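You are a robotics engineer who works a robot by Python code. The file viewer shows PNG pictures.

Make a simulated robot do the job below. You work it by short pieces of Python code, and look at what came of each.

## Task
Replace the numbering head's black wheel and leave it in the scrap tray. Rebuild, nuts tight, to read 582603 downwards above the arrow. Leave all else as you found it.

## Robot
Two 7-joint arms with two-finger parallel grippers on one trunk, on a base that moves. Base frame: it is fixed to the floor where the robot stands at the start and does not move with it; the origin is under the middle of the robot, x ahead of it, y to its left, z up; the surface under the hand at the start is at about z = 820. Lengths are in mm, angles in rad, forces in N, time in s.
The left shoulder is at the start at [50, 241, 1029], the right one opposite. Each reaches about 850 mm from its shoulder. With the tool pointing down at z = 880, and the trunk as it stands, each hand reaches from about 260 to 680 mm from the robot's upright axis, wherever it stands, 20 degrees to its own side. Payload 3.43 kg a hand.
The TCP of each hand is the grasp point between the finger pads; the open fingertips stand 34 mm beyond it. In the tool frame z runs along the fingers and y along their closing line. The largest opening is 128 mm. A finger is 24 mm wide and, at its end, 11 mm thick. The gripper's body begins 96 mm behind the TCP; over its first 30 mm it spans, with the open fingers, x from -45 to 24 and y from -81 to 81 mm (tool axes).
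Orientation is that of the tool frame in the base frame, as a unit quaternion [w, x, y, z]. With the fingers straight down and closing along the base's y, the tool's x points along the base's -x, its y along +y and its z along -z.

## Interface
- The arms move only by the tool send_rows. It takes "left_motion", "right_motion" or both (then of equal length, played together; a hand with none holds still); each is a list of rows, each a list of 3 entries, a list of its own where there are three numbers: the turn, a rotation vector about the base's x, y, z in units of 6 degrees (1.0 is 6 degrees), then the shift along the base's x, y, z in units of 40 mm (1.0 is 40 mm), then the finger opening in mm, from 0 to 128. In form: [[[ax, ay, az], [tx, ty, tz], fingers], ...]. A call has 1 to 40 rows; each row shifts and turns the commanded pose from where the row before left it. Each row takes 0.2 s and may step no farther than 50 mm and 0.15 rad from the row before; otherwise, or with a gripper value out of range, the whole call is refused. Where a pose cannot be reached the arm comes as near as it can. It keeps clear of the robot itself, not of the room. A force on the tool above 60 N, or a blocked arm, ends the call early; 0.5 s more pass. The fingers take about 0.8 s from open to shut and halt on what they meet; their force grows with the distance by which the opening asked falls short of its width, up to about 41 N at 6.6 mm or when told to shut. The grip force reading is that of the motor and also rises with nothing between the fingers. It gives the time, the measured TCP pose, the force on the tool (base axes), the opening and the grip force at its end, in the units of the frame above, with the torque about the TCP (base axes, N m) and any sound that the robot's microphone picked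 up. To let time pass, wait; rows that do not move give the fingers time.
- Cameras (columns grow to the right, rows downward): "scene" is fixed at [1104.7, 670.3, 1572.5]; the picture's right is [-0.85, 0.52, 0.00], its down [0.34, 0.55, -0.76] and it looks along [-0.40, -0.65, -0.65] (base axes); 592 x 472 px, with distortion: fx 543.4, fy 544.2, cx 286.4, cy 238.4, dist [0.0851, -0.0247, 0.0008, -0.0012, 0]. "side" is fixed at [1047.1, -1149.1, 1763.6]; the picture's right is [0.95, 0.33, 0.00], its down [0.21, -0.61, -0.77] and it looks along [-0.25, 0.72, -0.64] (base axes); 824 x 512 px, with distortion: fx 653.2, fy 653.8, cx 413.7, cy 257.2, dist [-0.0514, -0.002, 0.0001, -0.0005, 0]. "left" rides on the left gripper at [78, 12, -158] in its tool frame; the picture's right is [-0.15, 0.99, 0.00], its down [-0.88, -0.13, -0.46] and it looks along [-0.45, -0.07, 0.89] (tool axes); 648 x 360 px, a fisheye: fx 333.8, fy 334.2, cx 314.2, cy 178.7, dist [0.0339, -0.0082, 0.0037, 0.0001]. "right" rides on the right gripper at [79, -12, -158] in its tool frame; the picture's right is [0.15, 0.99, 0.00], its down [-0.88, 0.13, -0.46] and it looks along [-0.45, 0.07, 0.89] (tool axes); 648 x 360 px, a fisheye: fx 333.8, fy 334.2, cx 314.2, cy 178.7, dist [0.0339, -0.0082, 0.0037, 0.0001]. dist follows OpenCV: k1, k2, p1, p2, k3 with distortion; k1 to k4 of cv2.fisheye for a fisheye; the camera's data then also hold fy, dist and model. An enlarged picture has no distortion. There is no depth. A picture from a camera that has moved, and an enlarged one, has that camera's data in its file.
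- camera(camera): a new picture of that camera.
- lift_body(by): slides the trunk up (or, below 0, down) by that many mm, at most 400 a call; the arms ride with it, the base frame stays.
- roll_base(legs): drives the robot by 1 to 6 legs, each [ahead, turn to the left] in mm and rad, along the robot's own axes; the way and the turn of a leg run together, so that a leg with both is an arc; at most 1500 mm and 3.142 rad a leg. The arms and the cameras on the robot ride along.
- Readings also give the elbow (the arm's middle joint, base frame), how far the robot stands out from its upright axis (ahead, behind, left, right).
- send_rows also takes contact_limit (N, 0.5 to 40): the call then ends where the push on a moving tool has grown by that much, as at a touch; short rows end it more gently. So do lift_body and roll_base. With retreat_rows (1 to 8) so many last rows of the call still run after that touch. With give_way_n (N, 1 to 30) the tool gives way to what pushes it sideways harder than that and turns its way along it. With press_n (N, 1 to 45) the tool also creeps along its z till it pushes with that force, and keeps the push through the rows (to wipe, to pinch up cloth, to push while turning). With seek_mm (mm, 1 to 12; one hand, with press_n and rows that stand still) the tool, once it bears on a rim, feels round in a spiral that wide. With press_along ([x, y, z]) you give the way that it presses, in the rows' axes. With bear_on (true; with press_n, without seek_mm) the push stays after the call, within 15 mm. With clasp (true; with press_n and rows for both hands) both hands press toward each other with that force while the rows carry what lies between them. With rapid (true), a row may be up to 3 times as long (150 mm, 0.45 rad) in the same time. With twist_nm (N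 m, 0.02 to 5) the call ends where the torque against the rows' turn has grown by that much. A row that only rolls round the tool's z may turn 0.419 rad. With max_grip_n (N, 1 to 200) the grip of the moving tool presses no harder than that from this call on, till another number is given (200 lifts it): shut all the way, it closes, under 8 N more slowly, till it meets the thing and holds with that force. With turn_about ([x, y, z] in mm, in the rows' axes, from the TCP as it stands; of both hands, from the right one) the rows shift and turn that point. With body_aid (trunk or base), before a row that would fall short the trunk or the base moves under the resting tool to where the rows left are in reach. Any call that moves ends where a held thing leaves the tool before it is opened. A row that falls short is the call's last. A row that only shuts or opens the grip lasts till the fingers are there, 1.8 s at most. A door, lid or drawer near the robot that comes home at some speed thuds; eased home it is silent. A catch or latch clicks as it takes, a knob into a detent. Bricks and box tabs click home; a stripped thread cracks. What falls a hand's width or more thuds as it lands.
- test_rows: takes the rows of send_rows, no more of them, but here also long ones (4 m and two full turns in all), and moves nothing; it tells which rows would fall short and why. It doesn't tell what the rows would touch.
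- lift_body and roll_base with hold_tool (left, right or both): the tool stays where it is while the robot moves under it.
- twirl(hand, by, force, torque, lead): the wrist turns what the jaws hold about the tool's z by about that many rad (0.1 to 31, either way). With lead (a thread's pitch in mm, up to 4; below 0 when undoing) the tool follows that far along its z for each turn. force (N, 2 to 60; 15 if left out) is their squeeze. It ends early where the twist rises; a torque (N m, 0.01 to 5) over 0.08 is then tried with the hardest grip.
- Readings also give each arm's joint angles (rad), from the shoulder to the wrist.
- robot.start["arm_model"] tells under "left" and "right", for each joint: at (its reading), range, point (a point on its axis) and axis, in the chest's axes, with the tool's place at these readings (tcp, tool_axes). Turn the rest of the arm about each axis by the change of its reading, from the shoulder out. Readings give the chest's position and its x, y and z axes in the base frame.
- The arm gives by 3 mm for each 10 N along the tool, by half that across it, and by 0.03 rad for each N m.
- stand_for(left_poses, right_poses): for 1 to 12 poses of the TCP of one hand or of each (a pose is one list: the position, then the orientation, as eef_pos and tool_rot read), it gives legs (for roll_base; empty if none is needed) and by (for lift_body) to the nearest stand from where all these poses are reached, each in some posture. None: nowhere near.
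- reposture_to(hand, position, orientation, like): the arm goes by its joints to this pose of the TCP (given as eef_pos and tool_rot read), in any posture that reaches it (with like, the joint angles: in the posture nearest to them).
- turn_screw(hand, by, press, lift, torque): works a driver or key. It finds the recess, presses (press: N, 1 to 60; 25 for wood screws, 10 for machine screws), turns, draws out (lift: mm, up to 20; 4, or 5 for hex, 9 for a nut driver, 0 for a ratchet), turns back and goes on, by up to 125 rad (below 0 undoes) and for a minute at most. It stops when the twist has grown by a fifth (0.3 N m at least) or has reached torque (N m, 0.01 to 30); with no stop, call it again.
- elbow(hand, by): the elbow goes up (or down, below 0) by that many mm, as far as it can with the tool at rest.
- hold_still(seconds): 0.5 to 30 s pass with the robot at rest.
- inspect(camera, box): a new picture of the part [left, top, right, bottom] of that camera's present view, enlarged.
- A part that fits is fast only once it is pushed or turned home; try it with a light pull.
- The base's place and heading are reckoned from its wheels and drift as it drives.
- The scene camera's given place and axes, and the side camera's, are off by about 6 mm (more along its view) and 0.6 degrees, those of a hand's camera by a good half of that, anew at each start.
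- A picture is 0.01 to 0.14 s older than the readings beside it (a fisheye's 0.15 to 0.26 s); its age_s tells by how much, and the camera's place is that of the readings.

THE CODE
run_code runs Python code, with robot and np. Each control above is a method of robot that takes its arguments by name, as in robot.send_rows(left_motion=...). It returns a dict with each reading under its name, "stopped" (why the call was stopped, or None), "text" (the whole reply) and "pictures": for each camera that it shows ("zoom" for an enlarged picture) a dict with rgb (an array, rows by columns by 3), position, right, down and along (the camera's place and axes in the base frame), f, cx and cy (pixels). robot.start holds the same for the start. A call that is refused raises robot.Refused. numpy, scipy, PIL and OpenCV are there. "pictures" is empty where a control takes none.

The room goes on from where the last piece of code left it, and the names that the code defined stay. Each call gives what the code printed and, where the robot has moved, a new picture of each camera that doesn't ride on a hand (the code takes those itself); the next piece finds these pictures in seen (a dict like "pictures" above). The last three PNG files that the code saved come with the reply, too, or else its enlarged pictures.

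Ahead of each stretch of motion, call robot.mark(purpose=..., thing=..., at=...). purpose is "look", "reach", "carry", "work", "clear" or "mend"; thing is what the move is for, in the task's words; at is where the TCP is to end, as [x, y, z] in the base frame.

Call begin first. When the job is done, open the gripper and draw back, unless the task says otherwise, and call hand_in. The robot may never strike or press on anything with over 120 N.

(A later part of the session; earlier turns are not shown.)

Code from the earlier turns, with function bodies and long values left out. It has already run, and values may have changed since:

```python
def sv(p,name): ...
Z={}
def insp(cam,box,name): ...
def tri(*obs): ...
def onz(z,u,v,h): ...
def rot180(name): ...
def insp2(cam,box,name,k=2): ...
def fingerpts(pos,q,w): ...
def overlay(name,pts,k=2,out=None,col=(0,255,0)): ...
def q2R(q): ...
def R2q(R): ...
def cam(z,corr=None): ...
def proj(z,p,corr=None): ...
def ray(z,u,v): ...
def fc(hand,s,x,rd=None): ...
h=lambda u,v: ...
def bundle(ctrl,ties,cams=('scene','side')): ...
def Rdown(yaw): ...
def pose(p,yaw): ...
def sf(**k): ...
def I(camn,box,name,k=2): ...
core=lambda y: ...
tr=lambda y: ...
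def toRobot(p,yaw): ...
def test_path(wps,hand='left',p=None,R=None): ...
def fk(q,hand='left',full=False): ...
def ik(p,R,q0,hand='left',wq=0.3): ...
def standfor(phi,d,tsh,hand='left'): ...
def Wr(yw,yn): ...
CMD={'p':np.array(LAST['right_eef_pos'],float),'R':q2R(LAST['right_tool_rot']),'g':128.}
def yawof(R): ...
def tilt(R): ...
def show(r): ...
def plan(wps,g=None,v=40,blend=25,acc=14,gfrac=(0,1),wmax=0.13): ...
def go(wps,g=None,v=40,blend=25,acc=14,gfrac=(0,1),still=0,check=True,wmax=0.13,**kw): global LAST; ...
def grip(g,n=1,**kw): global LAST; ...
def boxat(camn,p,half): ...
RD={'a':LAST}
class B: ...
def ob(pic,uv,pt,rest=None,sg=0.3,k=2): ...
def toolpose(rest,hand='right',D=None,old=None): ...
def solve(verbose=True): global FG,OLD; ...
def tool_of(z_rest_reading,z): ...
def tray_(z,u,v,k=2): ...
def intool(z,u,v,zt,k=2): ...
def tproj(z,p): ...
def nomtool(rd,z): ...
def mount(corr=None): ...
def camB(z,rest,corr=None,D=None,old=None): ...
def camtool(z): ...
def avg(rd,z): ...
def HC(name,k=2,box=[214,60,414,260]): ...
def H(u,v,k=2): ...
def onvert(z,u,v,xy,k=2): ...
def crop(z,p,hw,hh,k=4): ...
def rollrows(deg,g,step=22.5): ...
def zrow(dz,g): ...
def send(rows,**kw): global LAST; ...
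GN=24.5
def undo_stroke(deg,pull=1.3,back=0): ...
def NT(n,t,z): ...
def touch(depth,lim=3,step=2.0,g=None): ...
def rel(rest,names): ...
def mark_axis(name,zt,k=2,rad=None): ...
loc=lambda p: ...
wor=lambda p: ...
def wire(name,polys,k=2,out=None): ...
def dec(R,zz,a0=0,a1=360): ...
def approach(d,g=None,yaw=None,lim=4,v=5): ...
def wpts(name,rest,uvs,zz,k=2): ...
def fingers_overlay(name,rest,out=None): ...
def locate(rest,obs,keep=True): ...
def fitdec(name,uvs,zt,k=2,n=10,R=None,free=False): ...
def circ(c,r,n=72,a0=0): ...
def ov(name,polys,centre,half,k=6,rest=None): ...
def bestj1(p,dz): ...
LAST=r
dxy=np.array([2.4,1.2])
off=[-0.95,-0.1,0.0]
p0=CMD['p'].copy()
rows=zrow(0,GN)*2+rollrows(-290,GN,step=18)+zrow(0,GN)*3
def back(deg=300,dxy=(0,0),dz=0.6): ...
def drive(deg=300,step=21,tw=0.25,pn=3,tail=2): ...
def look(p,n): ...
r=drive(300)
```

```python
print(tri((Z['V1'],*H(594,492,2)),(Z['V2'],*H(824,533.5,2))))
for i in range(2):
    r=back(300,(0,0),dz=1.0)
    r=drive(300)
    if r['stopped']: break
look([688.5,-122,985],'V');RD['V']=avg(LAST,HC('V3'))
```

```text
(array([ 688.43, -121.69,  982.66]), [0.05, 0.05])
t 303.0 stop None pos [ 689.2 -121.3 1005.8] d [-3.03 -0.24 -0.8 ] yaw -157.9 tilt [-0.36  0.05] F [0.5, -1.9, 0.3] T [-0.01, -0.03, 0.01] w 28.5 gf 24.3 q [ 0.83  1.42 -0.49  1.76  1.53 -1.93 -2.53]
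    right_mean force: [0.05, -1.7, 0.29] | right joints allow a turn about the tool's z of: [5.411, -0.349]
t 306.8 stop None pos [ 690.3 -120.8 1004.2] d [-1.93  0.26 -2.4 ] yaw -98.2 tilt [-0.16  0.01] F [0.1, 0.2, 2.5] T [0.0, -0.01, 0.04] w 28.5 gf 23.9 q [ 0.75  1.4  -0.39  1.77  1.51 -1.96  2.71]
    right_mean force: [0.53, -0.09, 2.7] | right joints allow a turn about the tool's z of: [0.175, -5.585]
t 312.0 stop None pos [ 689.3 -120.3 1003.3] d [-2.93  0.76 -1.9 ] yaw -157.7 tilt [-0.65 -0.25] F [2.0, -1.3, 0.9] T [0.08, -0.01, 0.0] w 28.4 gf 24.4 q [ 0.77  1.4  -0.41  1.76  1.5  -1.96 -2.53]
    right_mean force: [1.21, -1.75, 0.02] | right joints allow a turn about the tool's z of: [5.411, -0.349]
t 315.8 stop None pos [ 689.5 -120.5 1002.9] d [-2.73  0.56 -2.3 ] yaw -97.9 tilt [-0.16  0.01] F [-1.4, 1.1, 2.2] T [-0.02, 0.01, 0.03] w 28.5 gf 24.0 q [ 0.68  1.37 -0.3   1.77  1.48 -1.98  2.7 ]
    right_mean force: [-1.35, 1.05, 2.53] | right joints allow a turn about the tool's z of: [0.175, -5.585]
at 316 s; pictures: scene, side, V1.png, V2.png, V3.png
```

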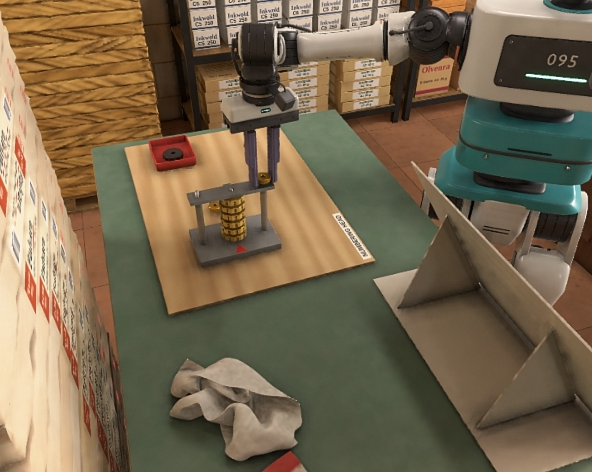

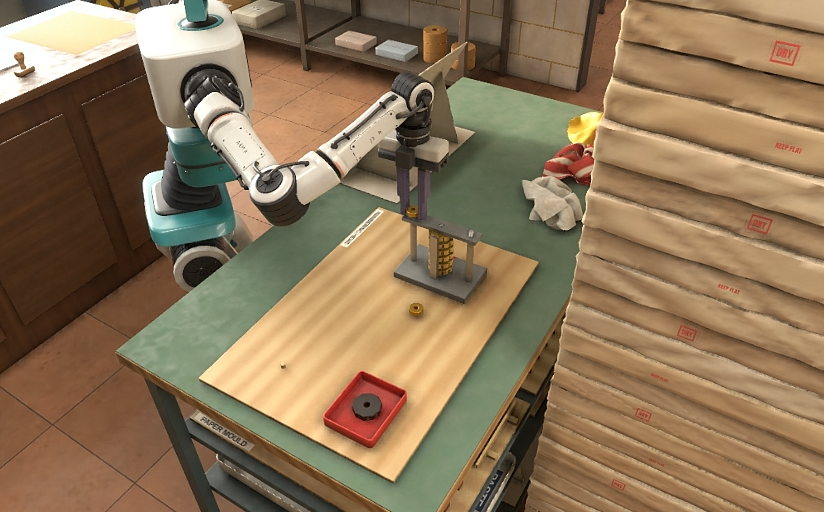

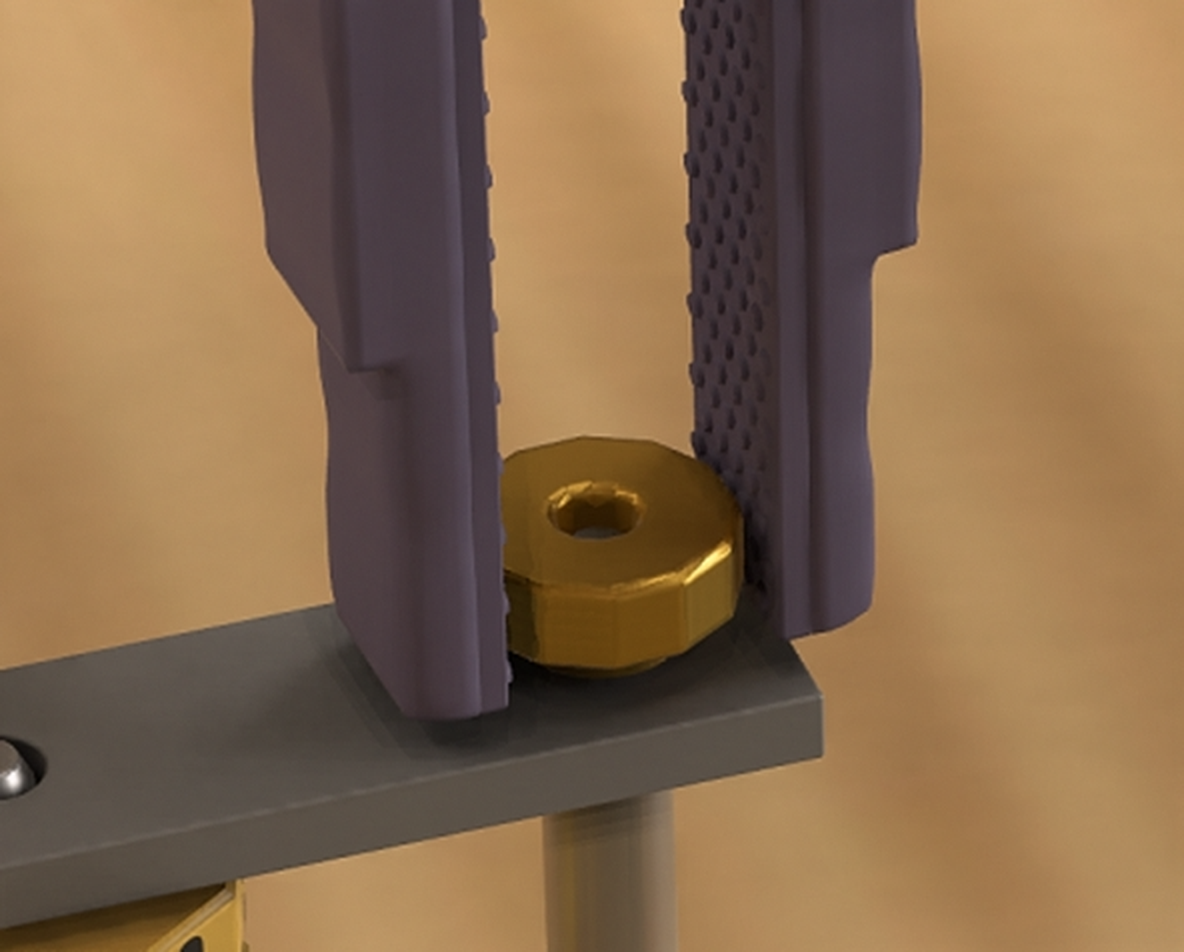

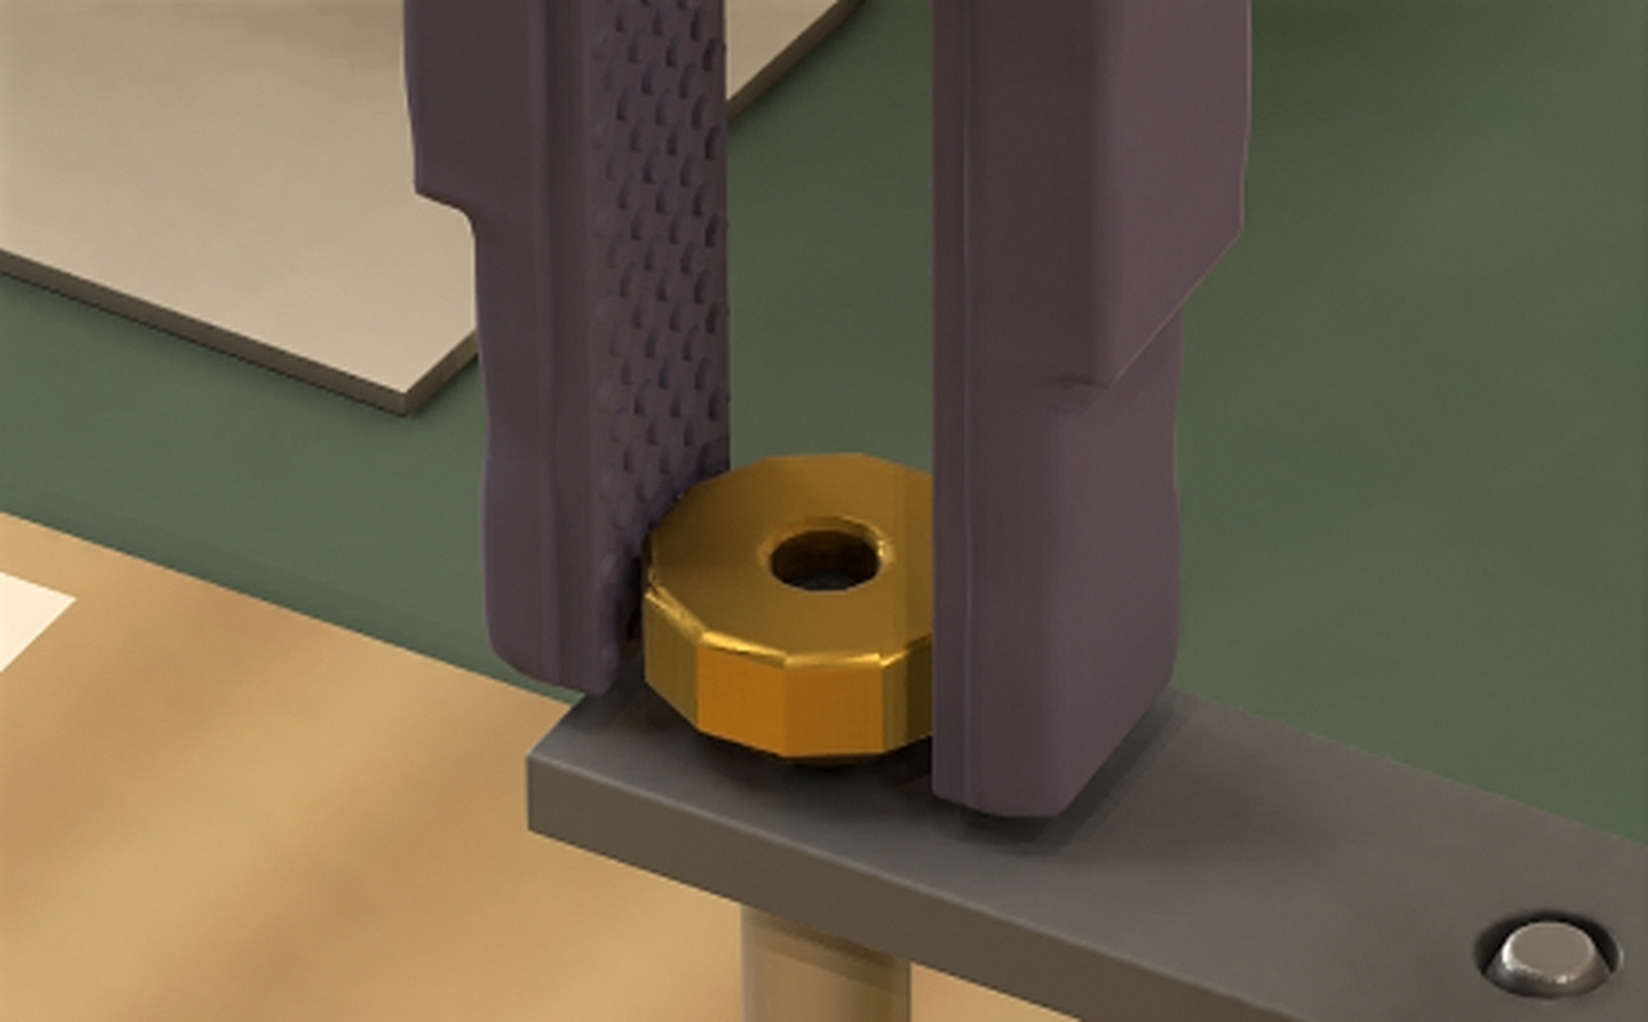

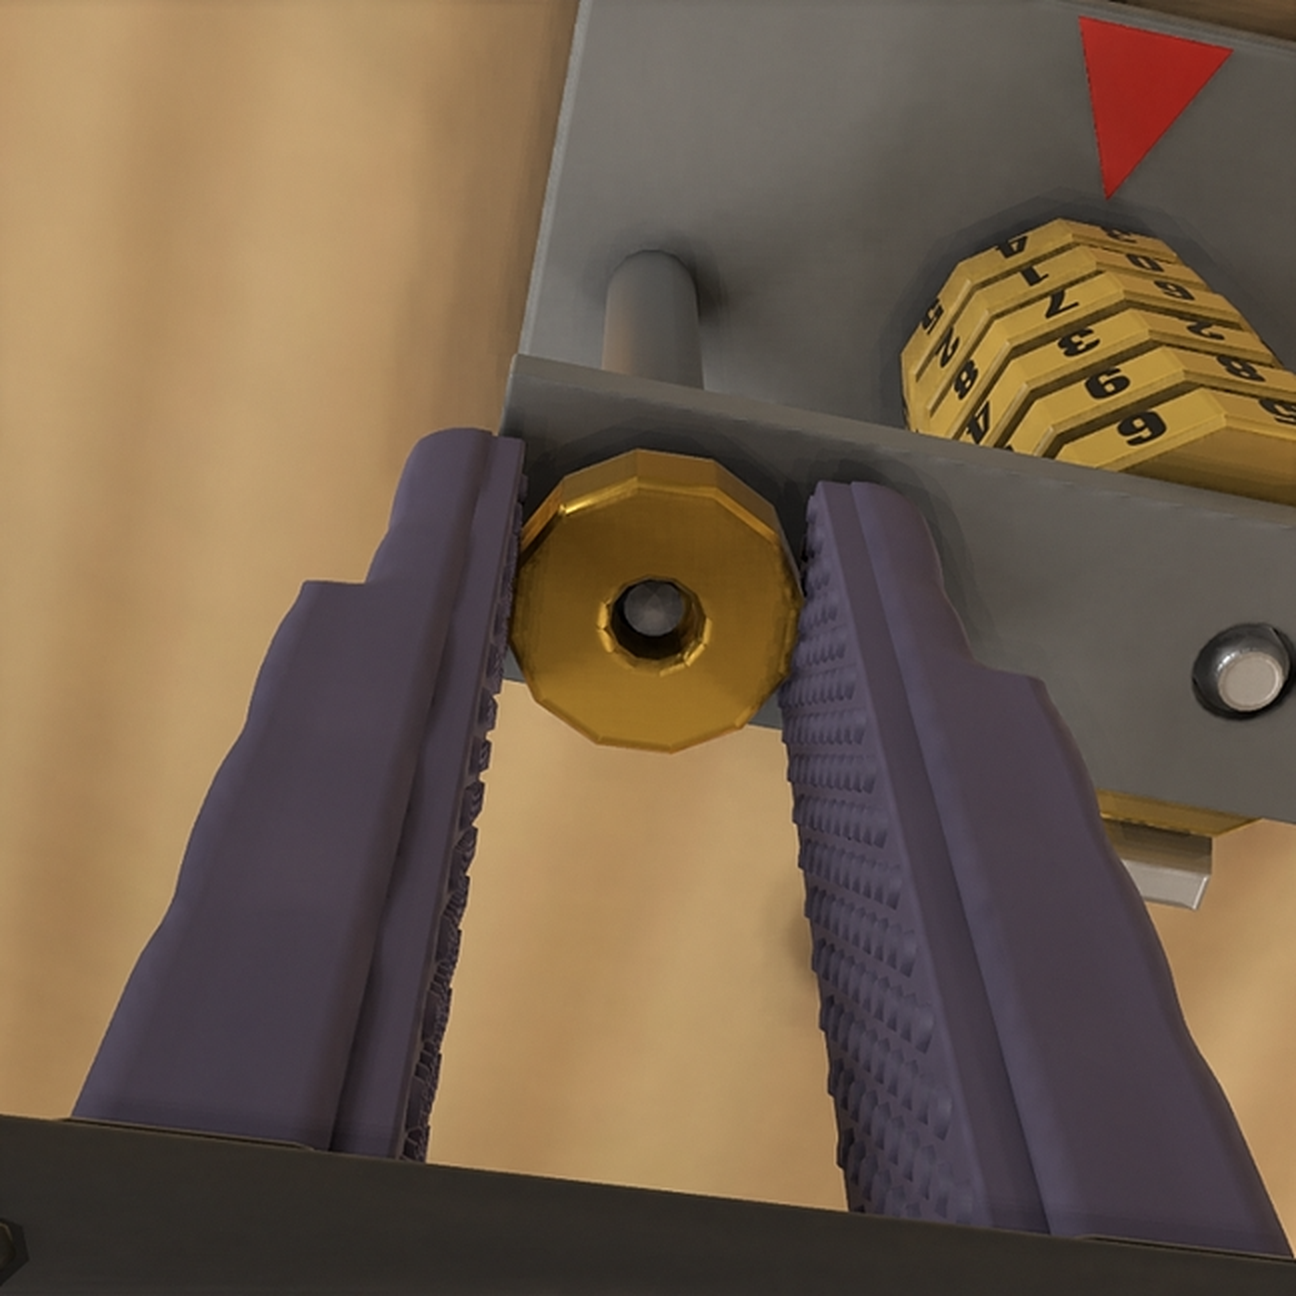

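```python
print(tri((Z['V1'],*H(595,509,2)),(Z['V2'],*H(825,554,2))))
GT=20.
r=send(zrow(0,37)+[[[0,0,0],[-0.2/40,0,1.2/40],37.]]+rollrows(300,37)+zrow(0,GT)*2)
st=[9,18,18,18,18,18,14,10]+[6.5]*27
rows=[[[0,0,-a/6],[0,0,0],GT] for a in st]
r=send(rows,press_n=3,twist_nm=0.3);print(r['text'])
look([688.5,-122,985],'V');RD['V']=avg(LAST,HC('V3'))
```

```text
(array([ 688.45, -121.61,  980.62]), [0.08, 0.08])
t 321.0 stop None pos [ 689.  -120.3 1002.8] d [-3.03  0.76 -1.3 ] yaw -157.9 tilt [-0.54 -0.22] F [0.8, -0.7, 0.2] T [-0.08, 0.02, 0.0] w 28.4 gf 41.1 q [ 0.81  1.41 -0.46  1.77  1.52 -1.94 -2.53]
    right_mean force: [0.3, -0.56, 0.21] | right joints allow a turn about the tool's z of: [5.411, -0.349]
t 328.1 stop stopped in row 32 (right hand): the torque grew by the amount asked; the commanded pose is now the measured one pos [ 687.5 -120.4 1000.2] d [-4.53  0.66 -3.9 ] yaw -70.6 tilt [-0.2  -0.28] F [0.0, 0.5, 0.7] T [-0.03, -0.05, -0.25] w 28.4 gf 40.9 q [ 0.73  1.4  -0.37  1.77  1.5  -1.96  2.23]
    right joints allow a turn about the tool's z of: [0.698, -5.236] | stopped in row 32 (right hand): the torque grew by the amount asked; the commanded pose is now the measured one
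t: 328.1
left_eef_pos: [366.6, 339.1, 1288.2]
left_tool_rot: [0.0, -0.35, 0.937, 0.0]
left_force: [0.0, 0.6, 0.8]
left_torque: [0.02, 0.01, 0.01]
left_grip_width: 128.1
left_finger_force: 0.1
left_joint angles: [2.416, 0.164, -1.747, 0.977, 2.306, -1.998, 0.904]
left_elbow: [100.1, 374.4, 1390.7]
right_eef_pos: [687.5, -120.4, 1000.2]
right_tool_rot: [0.003, 0.578, 0.816, 0.0]
right_force: [0.0, 0.5, 0.7]
right_torque: [-0.03, -0.05, -0.25]
right_grip_width: 28.4
right_finger_force: 40.9
right_joint angles: [0.731, 1.396, -0.374, 1.773, 1.504, -1.955, 2.231]
right_elbow: [520.2, -343.3, 1126.6]
right joints allow a turn about the tool's z of: [0.698, -5.236]
trunk travel left (down, up): [-331.0, 70.0]
robot x, y, heading: [85.0, -2.8, 0.713]
stands out: [483.0, 280.0, 341.0, 605.0]
chest position: [82.4, -0.5, 1158.6]
chest axes: [[0.7553, 0.6554, 0.0], [-0.6554, 0.7553, 0.0], [0.0, 0.0, 1.0]]
stopped in row 32 (right hand): the torque grew by the amount asked; the commanded pose is now the measured one
at 328 s; pictures: scene, side, V1.png, V2.png, V3.png
```

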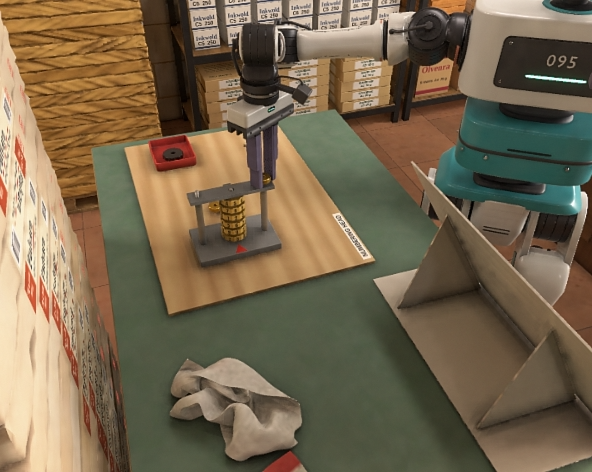

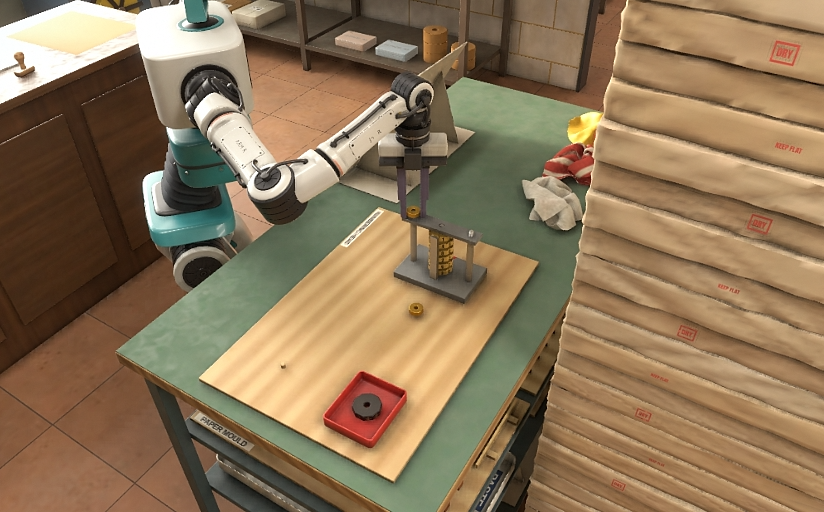

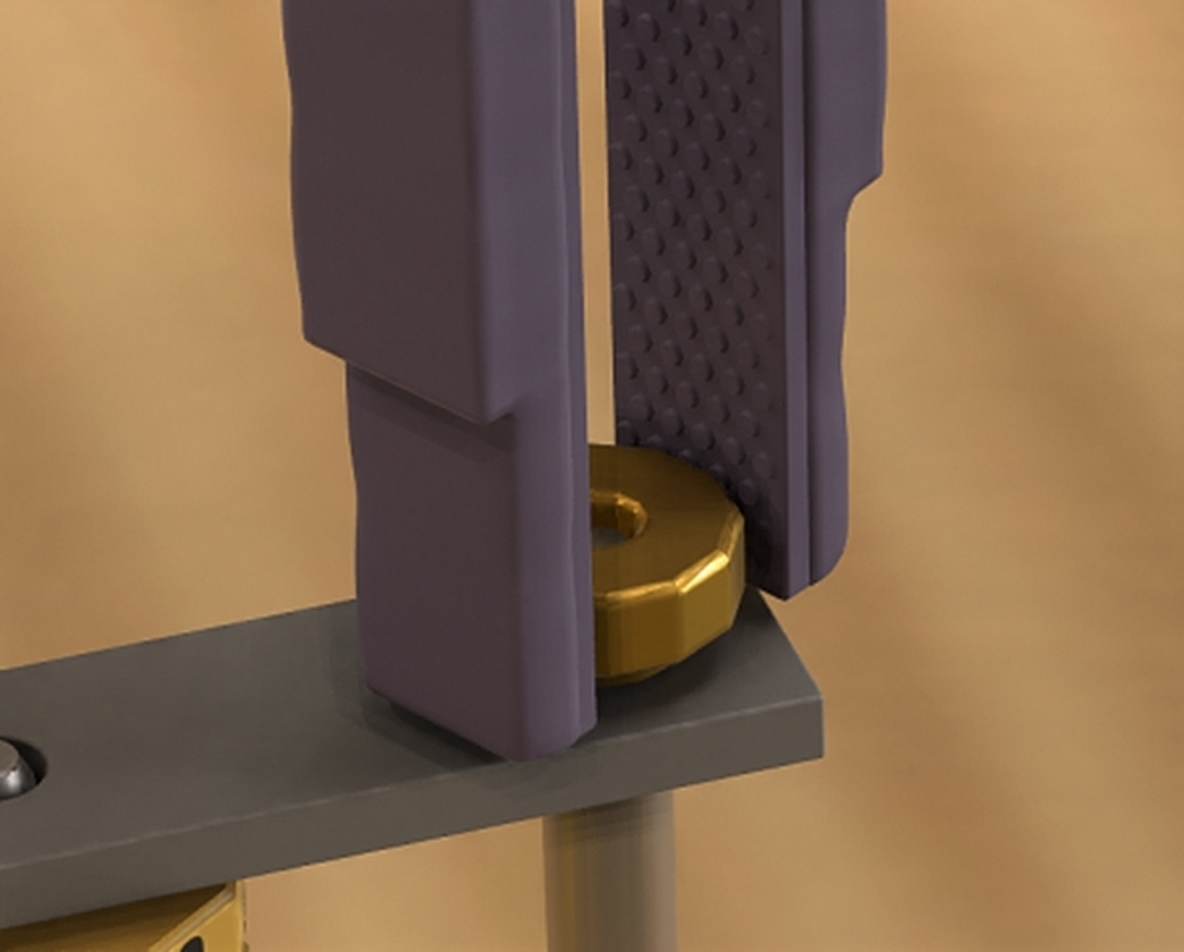

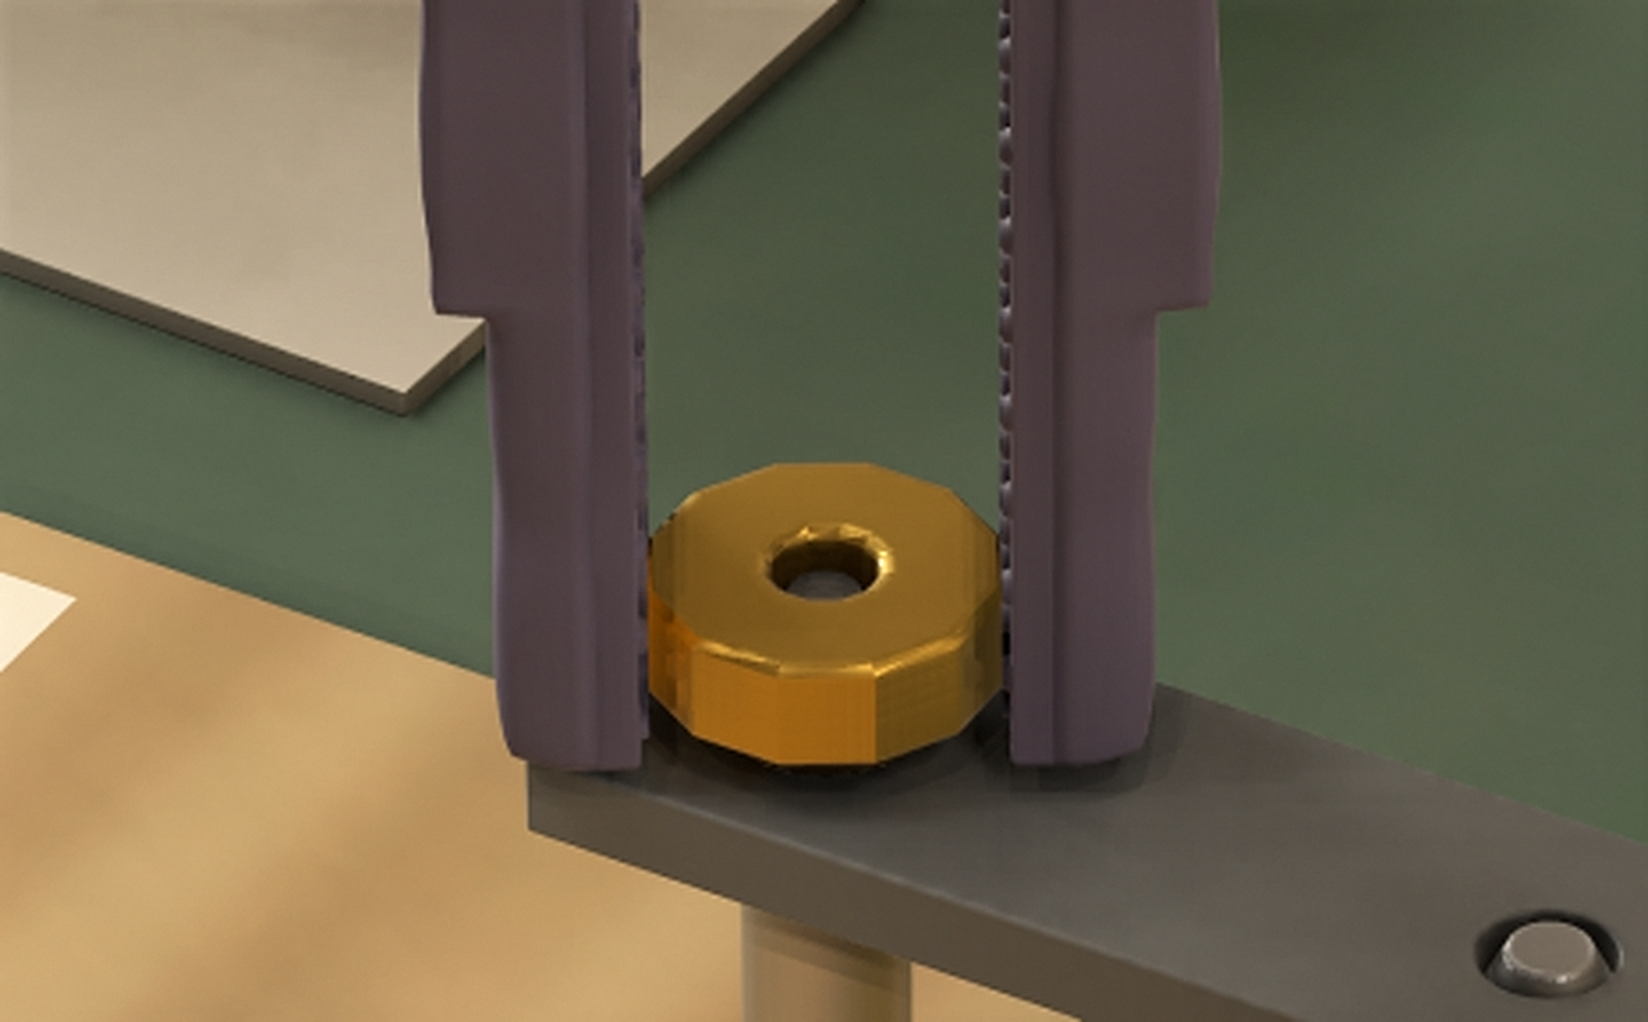

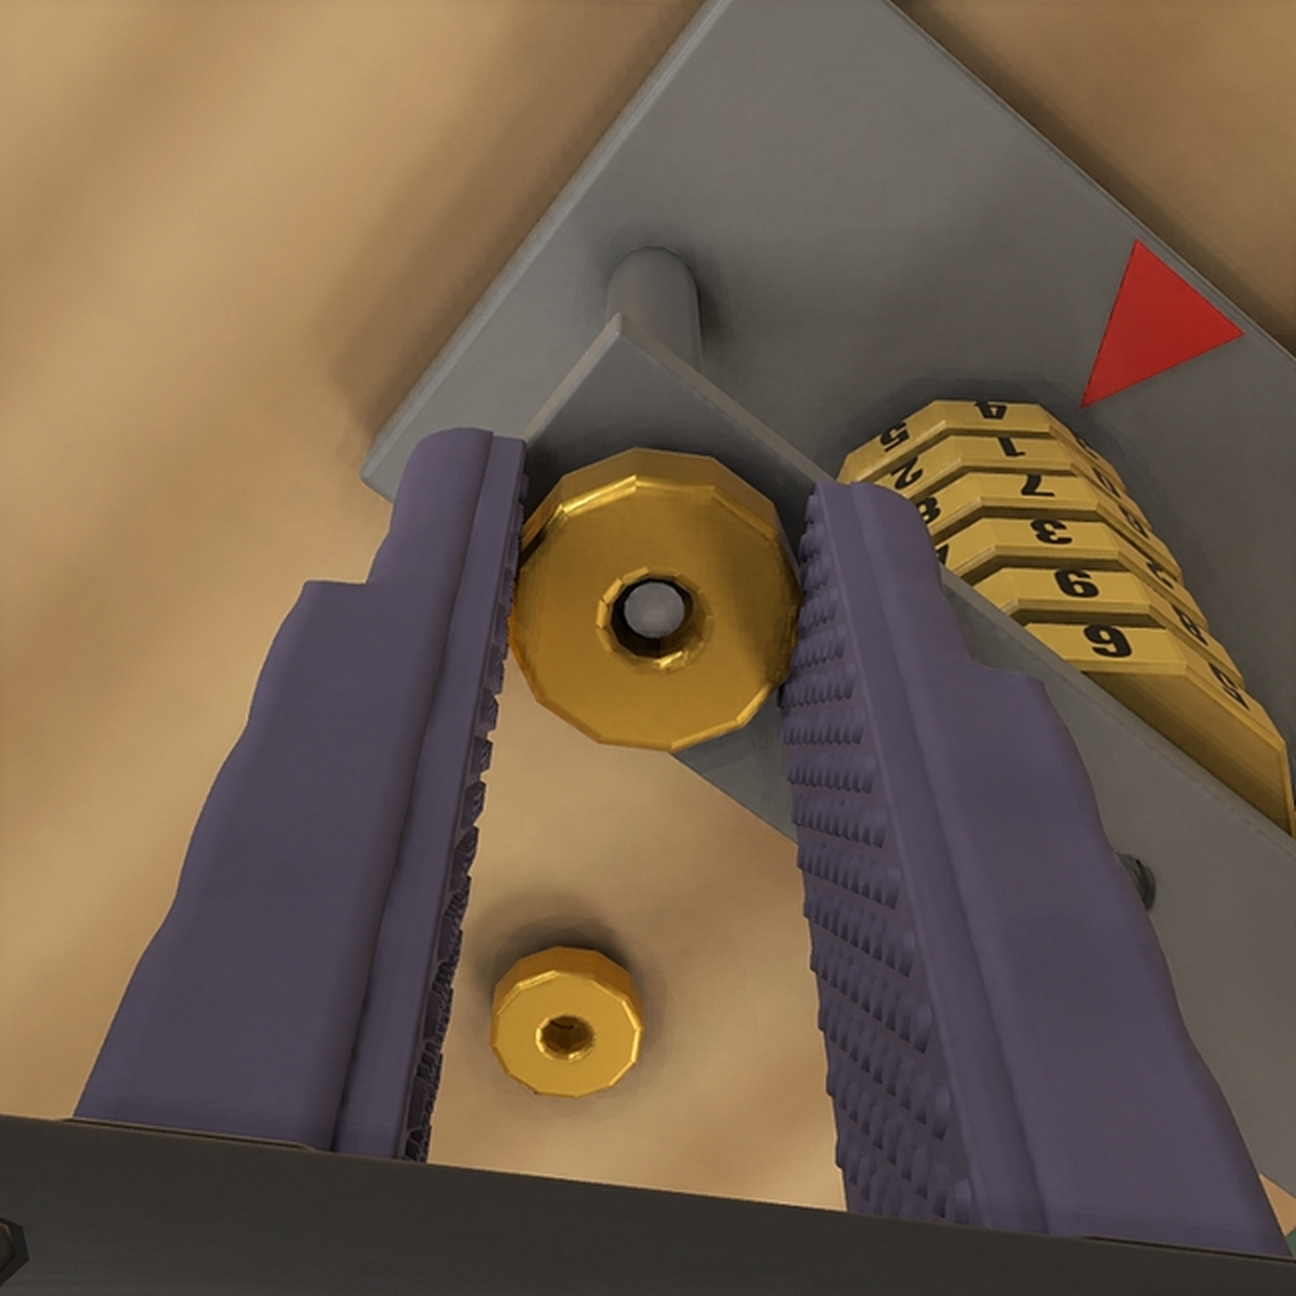

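```python
CMD['p']=np.array([692.0,-121.1,1001.5]);CMD['R']=Rdown(-70.4);CMD['g']=GT
print(tri((Z['V1'],*H(596,517,2)),(Z['V2'],*H(826,563,2))))
for i in range(4):
    r=send([[[0,0,-1.0/6],[0,0,0],GT]]*2+zrow(0,GT)*2)
    if r['right_torque'][2]>0.35 or r['stopped']: break
```

```text
(array([ 688.47, -121.49,  979.68]), [0.11, 0.11])
t 328.9 stop None pos [ 687.5 -120.3 1000.2] d [-4.5  0.8 -1.3] yaw -71.6 tilt [-0.27 -0.37] F [-1.6, -1.0, 3.2] T [-0.05, 0.07, 0.31] w 28.4 gf 40.4 q [ 0.74  1.41 -0.41  1.77  1.51 -1.94  2.25]
    right_mean force: [-1.06, -1.9, 2.75] | right joints allow a turn about the tool's z of: [0.698, -5.236]
t 329.8 stop None pos [ 687.6 -120.4 1000.2] d [-4.4  0.7 -1.3] yaw -73.3 tilt [-0.23 -0.12] F [-2.2, 1.2, 0.4] T [0.01, 0.02, 0.39] w 28.4 gf 40.5 q [ 0.74  1.41 -0.41  1.77  1.51 -1.94  2.27]
    right_mean force: [-2.54, -0.08, 0.09] | right joints allow a turn about the tool's z of: [0.698, -5.236]
at 330 s; pictures: scene, side
```

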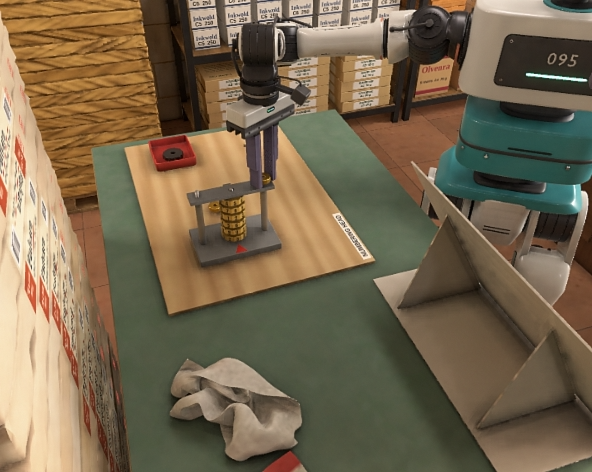

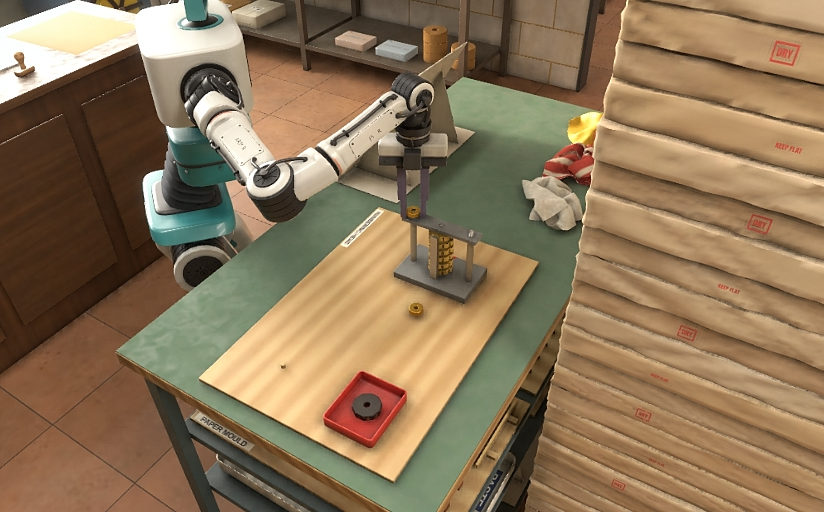

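```python
I('side',boxat('side',[688.5,-122,985],20),'W2a')
r=send([[[0,0,-1.0/6],[0,0,0],GT]]*3+zrow(0,GT)*2)
I('side',boxat('side',[688.5,-122,985],20),'W2b');HC('W3');print([l for l in r['text'].split('\n') if 'sound' in l or 'hear' in l])
```

```text
t 330.9 stop None pos [ 687.8 -120.6 1000.2] d [-4.2  0.5 -1.3] yaw -76.4 tilt [-0.41  0.03] F [-2.9, 0.1, 0.3] T [0.0, -0.03, 0.48] w 28.4 gf 41.0 q [ 0.74  1.4  -0.4   1.77  1.51 -1.94  2.33]
    right_mean force: [-2.83, 0.28, -0.17] | right joints allow a turn about the tool's z of: [0.524, -5.236]
[]
at 331 s; pictures: scene, side, W2a.png, W2b.png, W3.png
```

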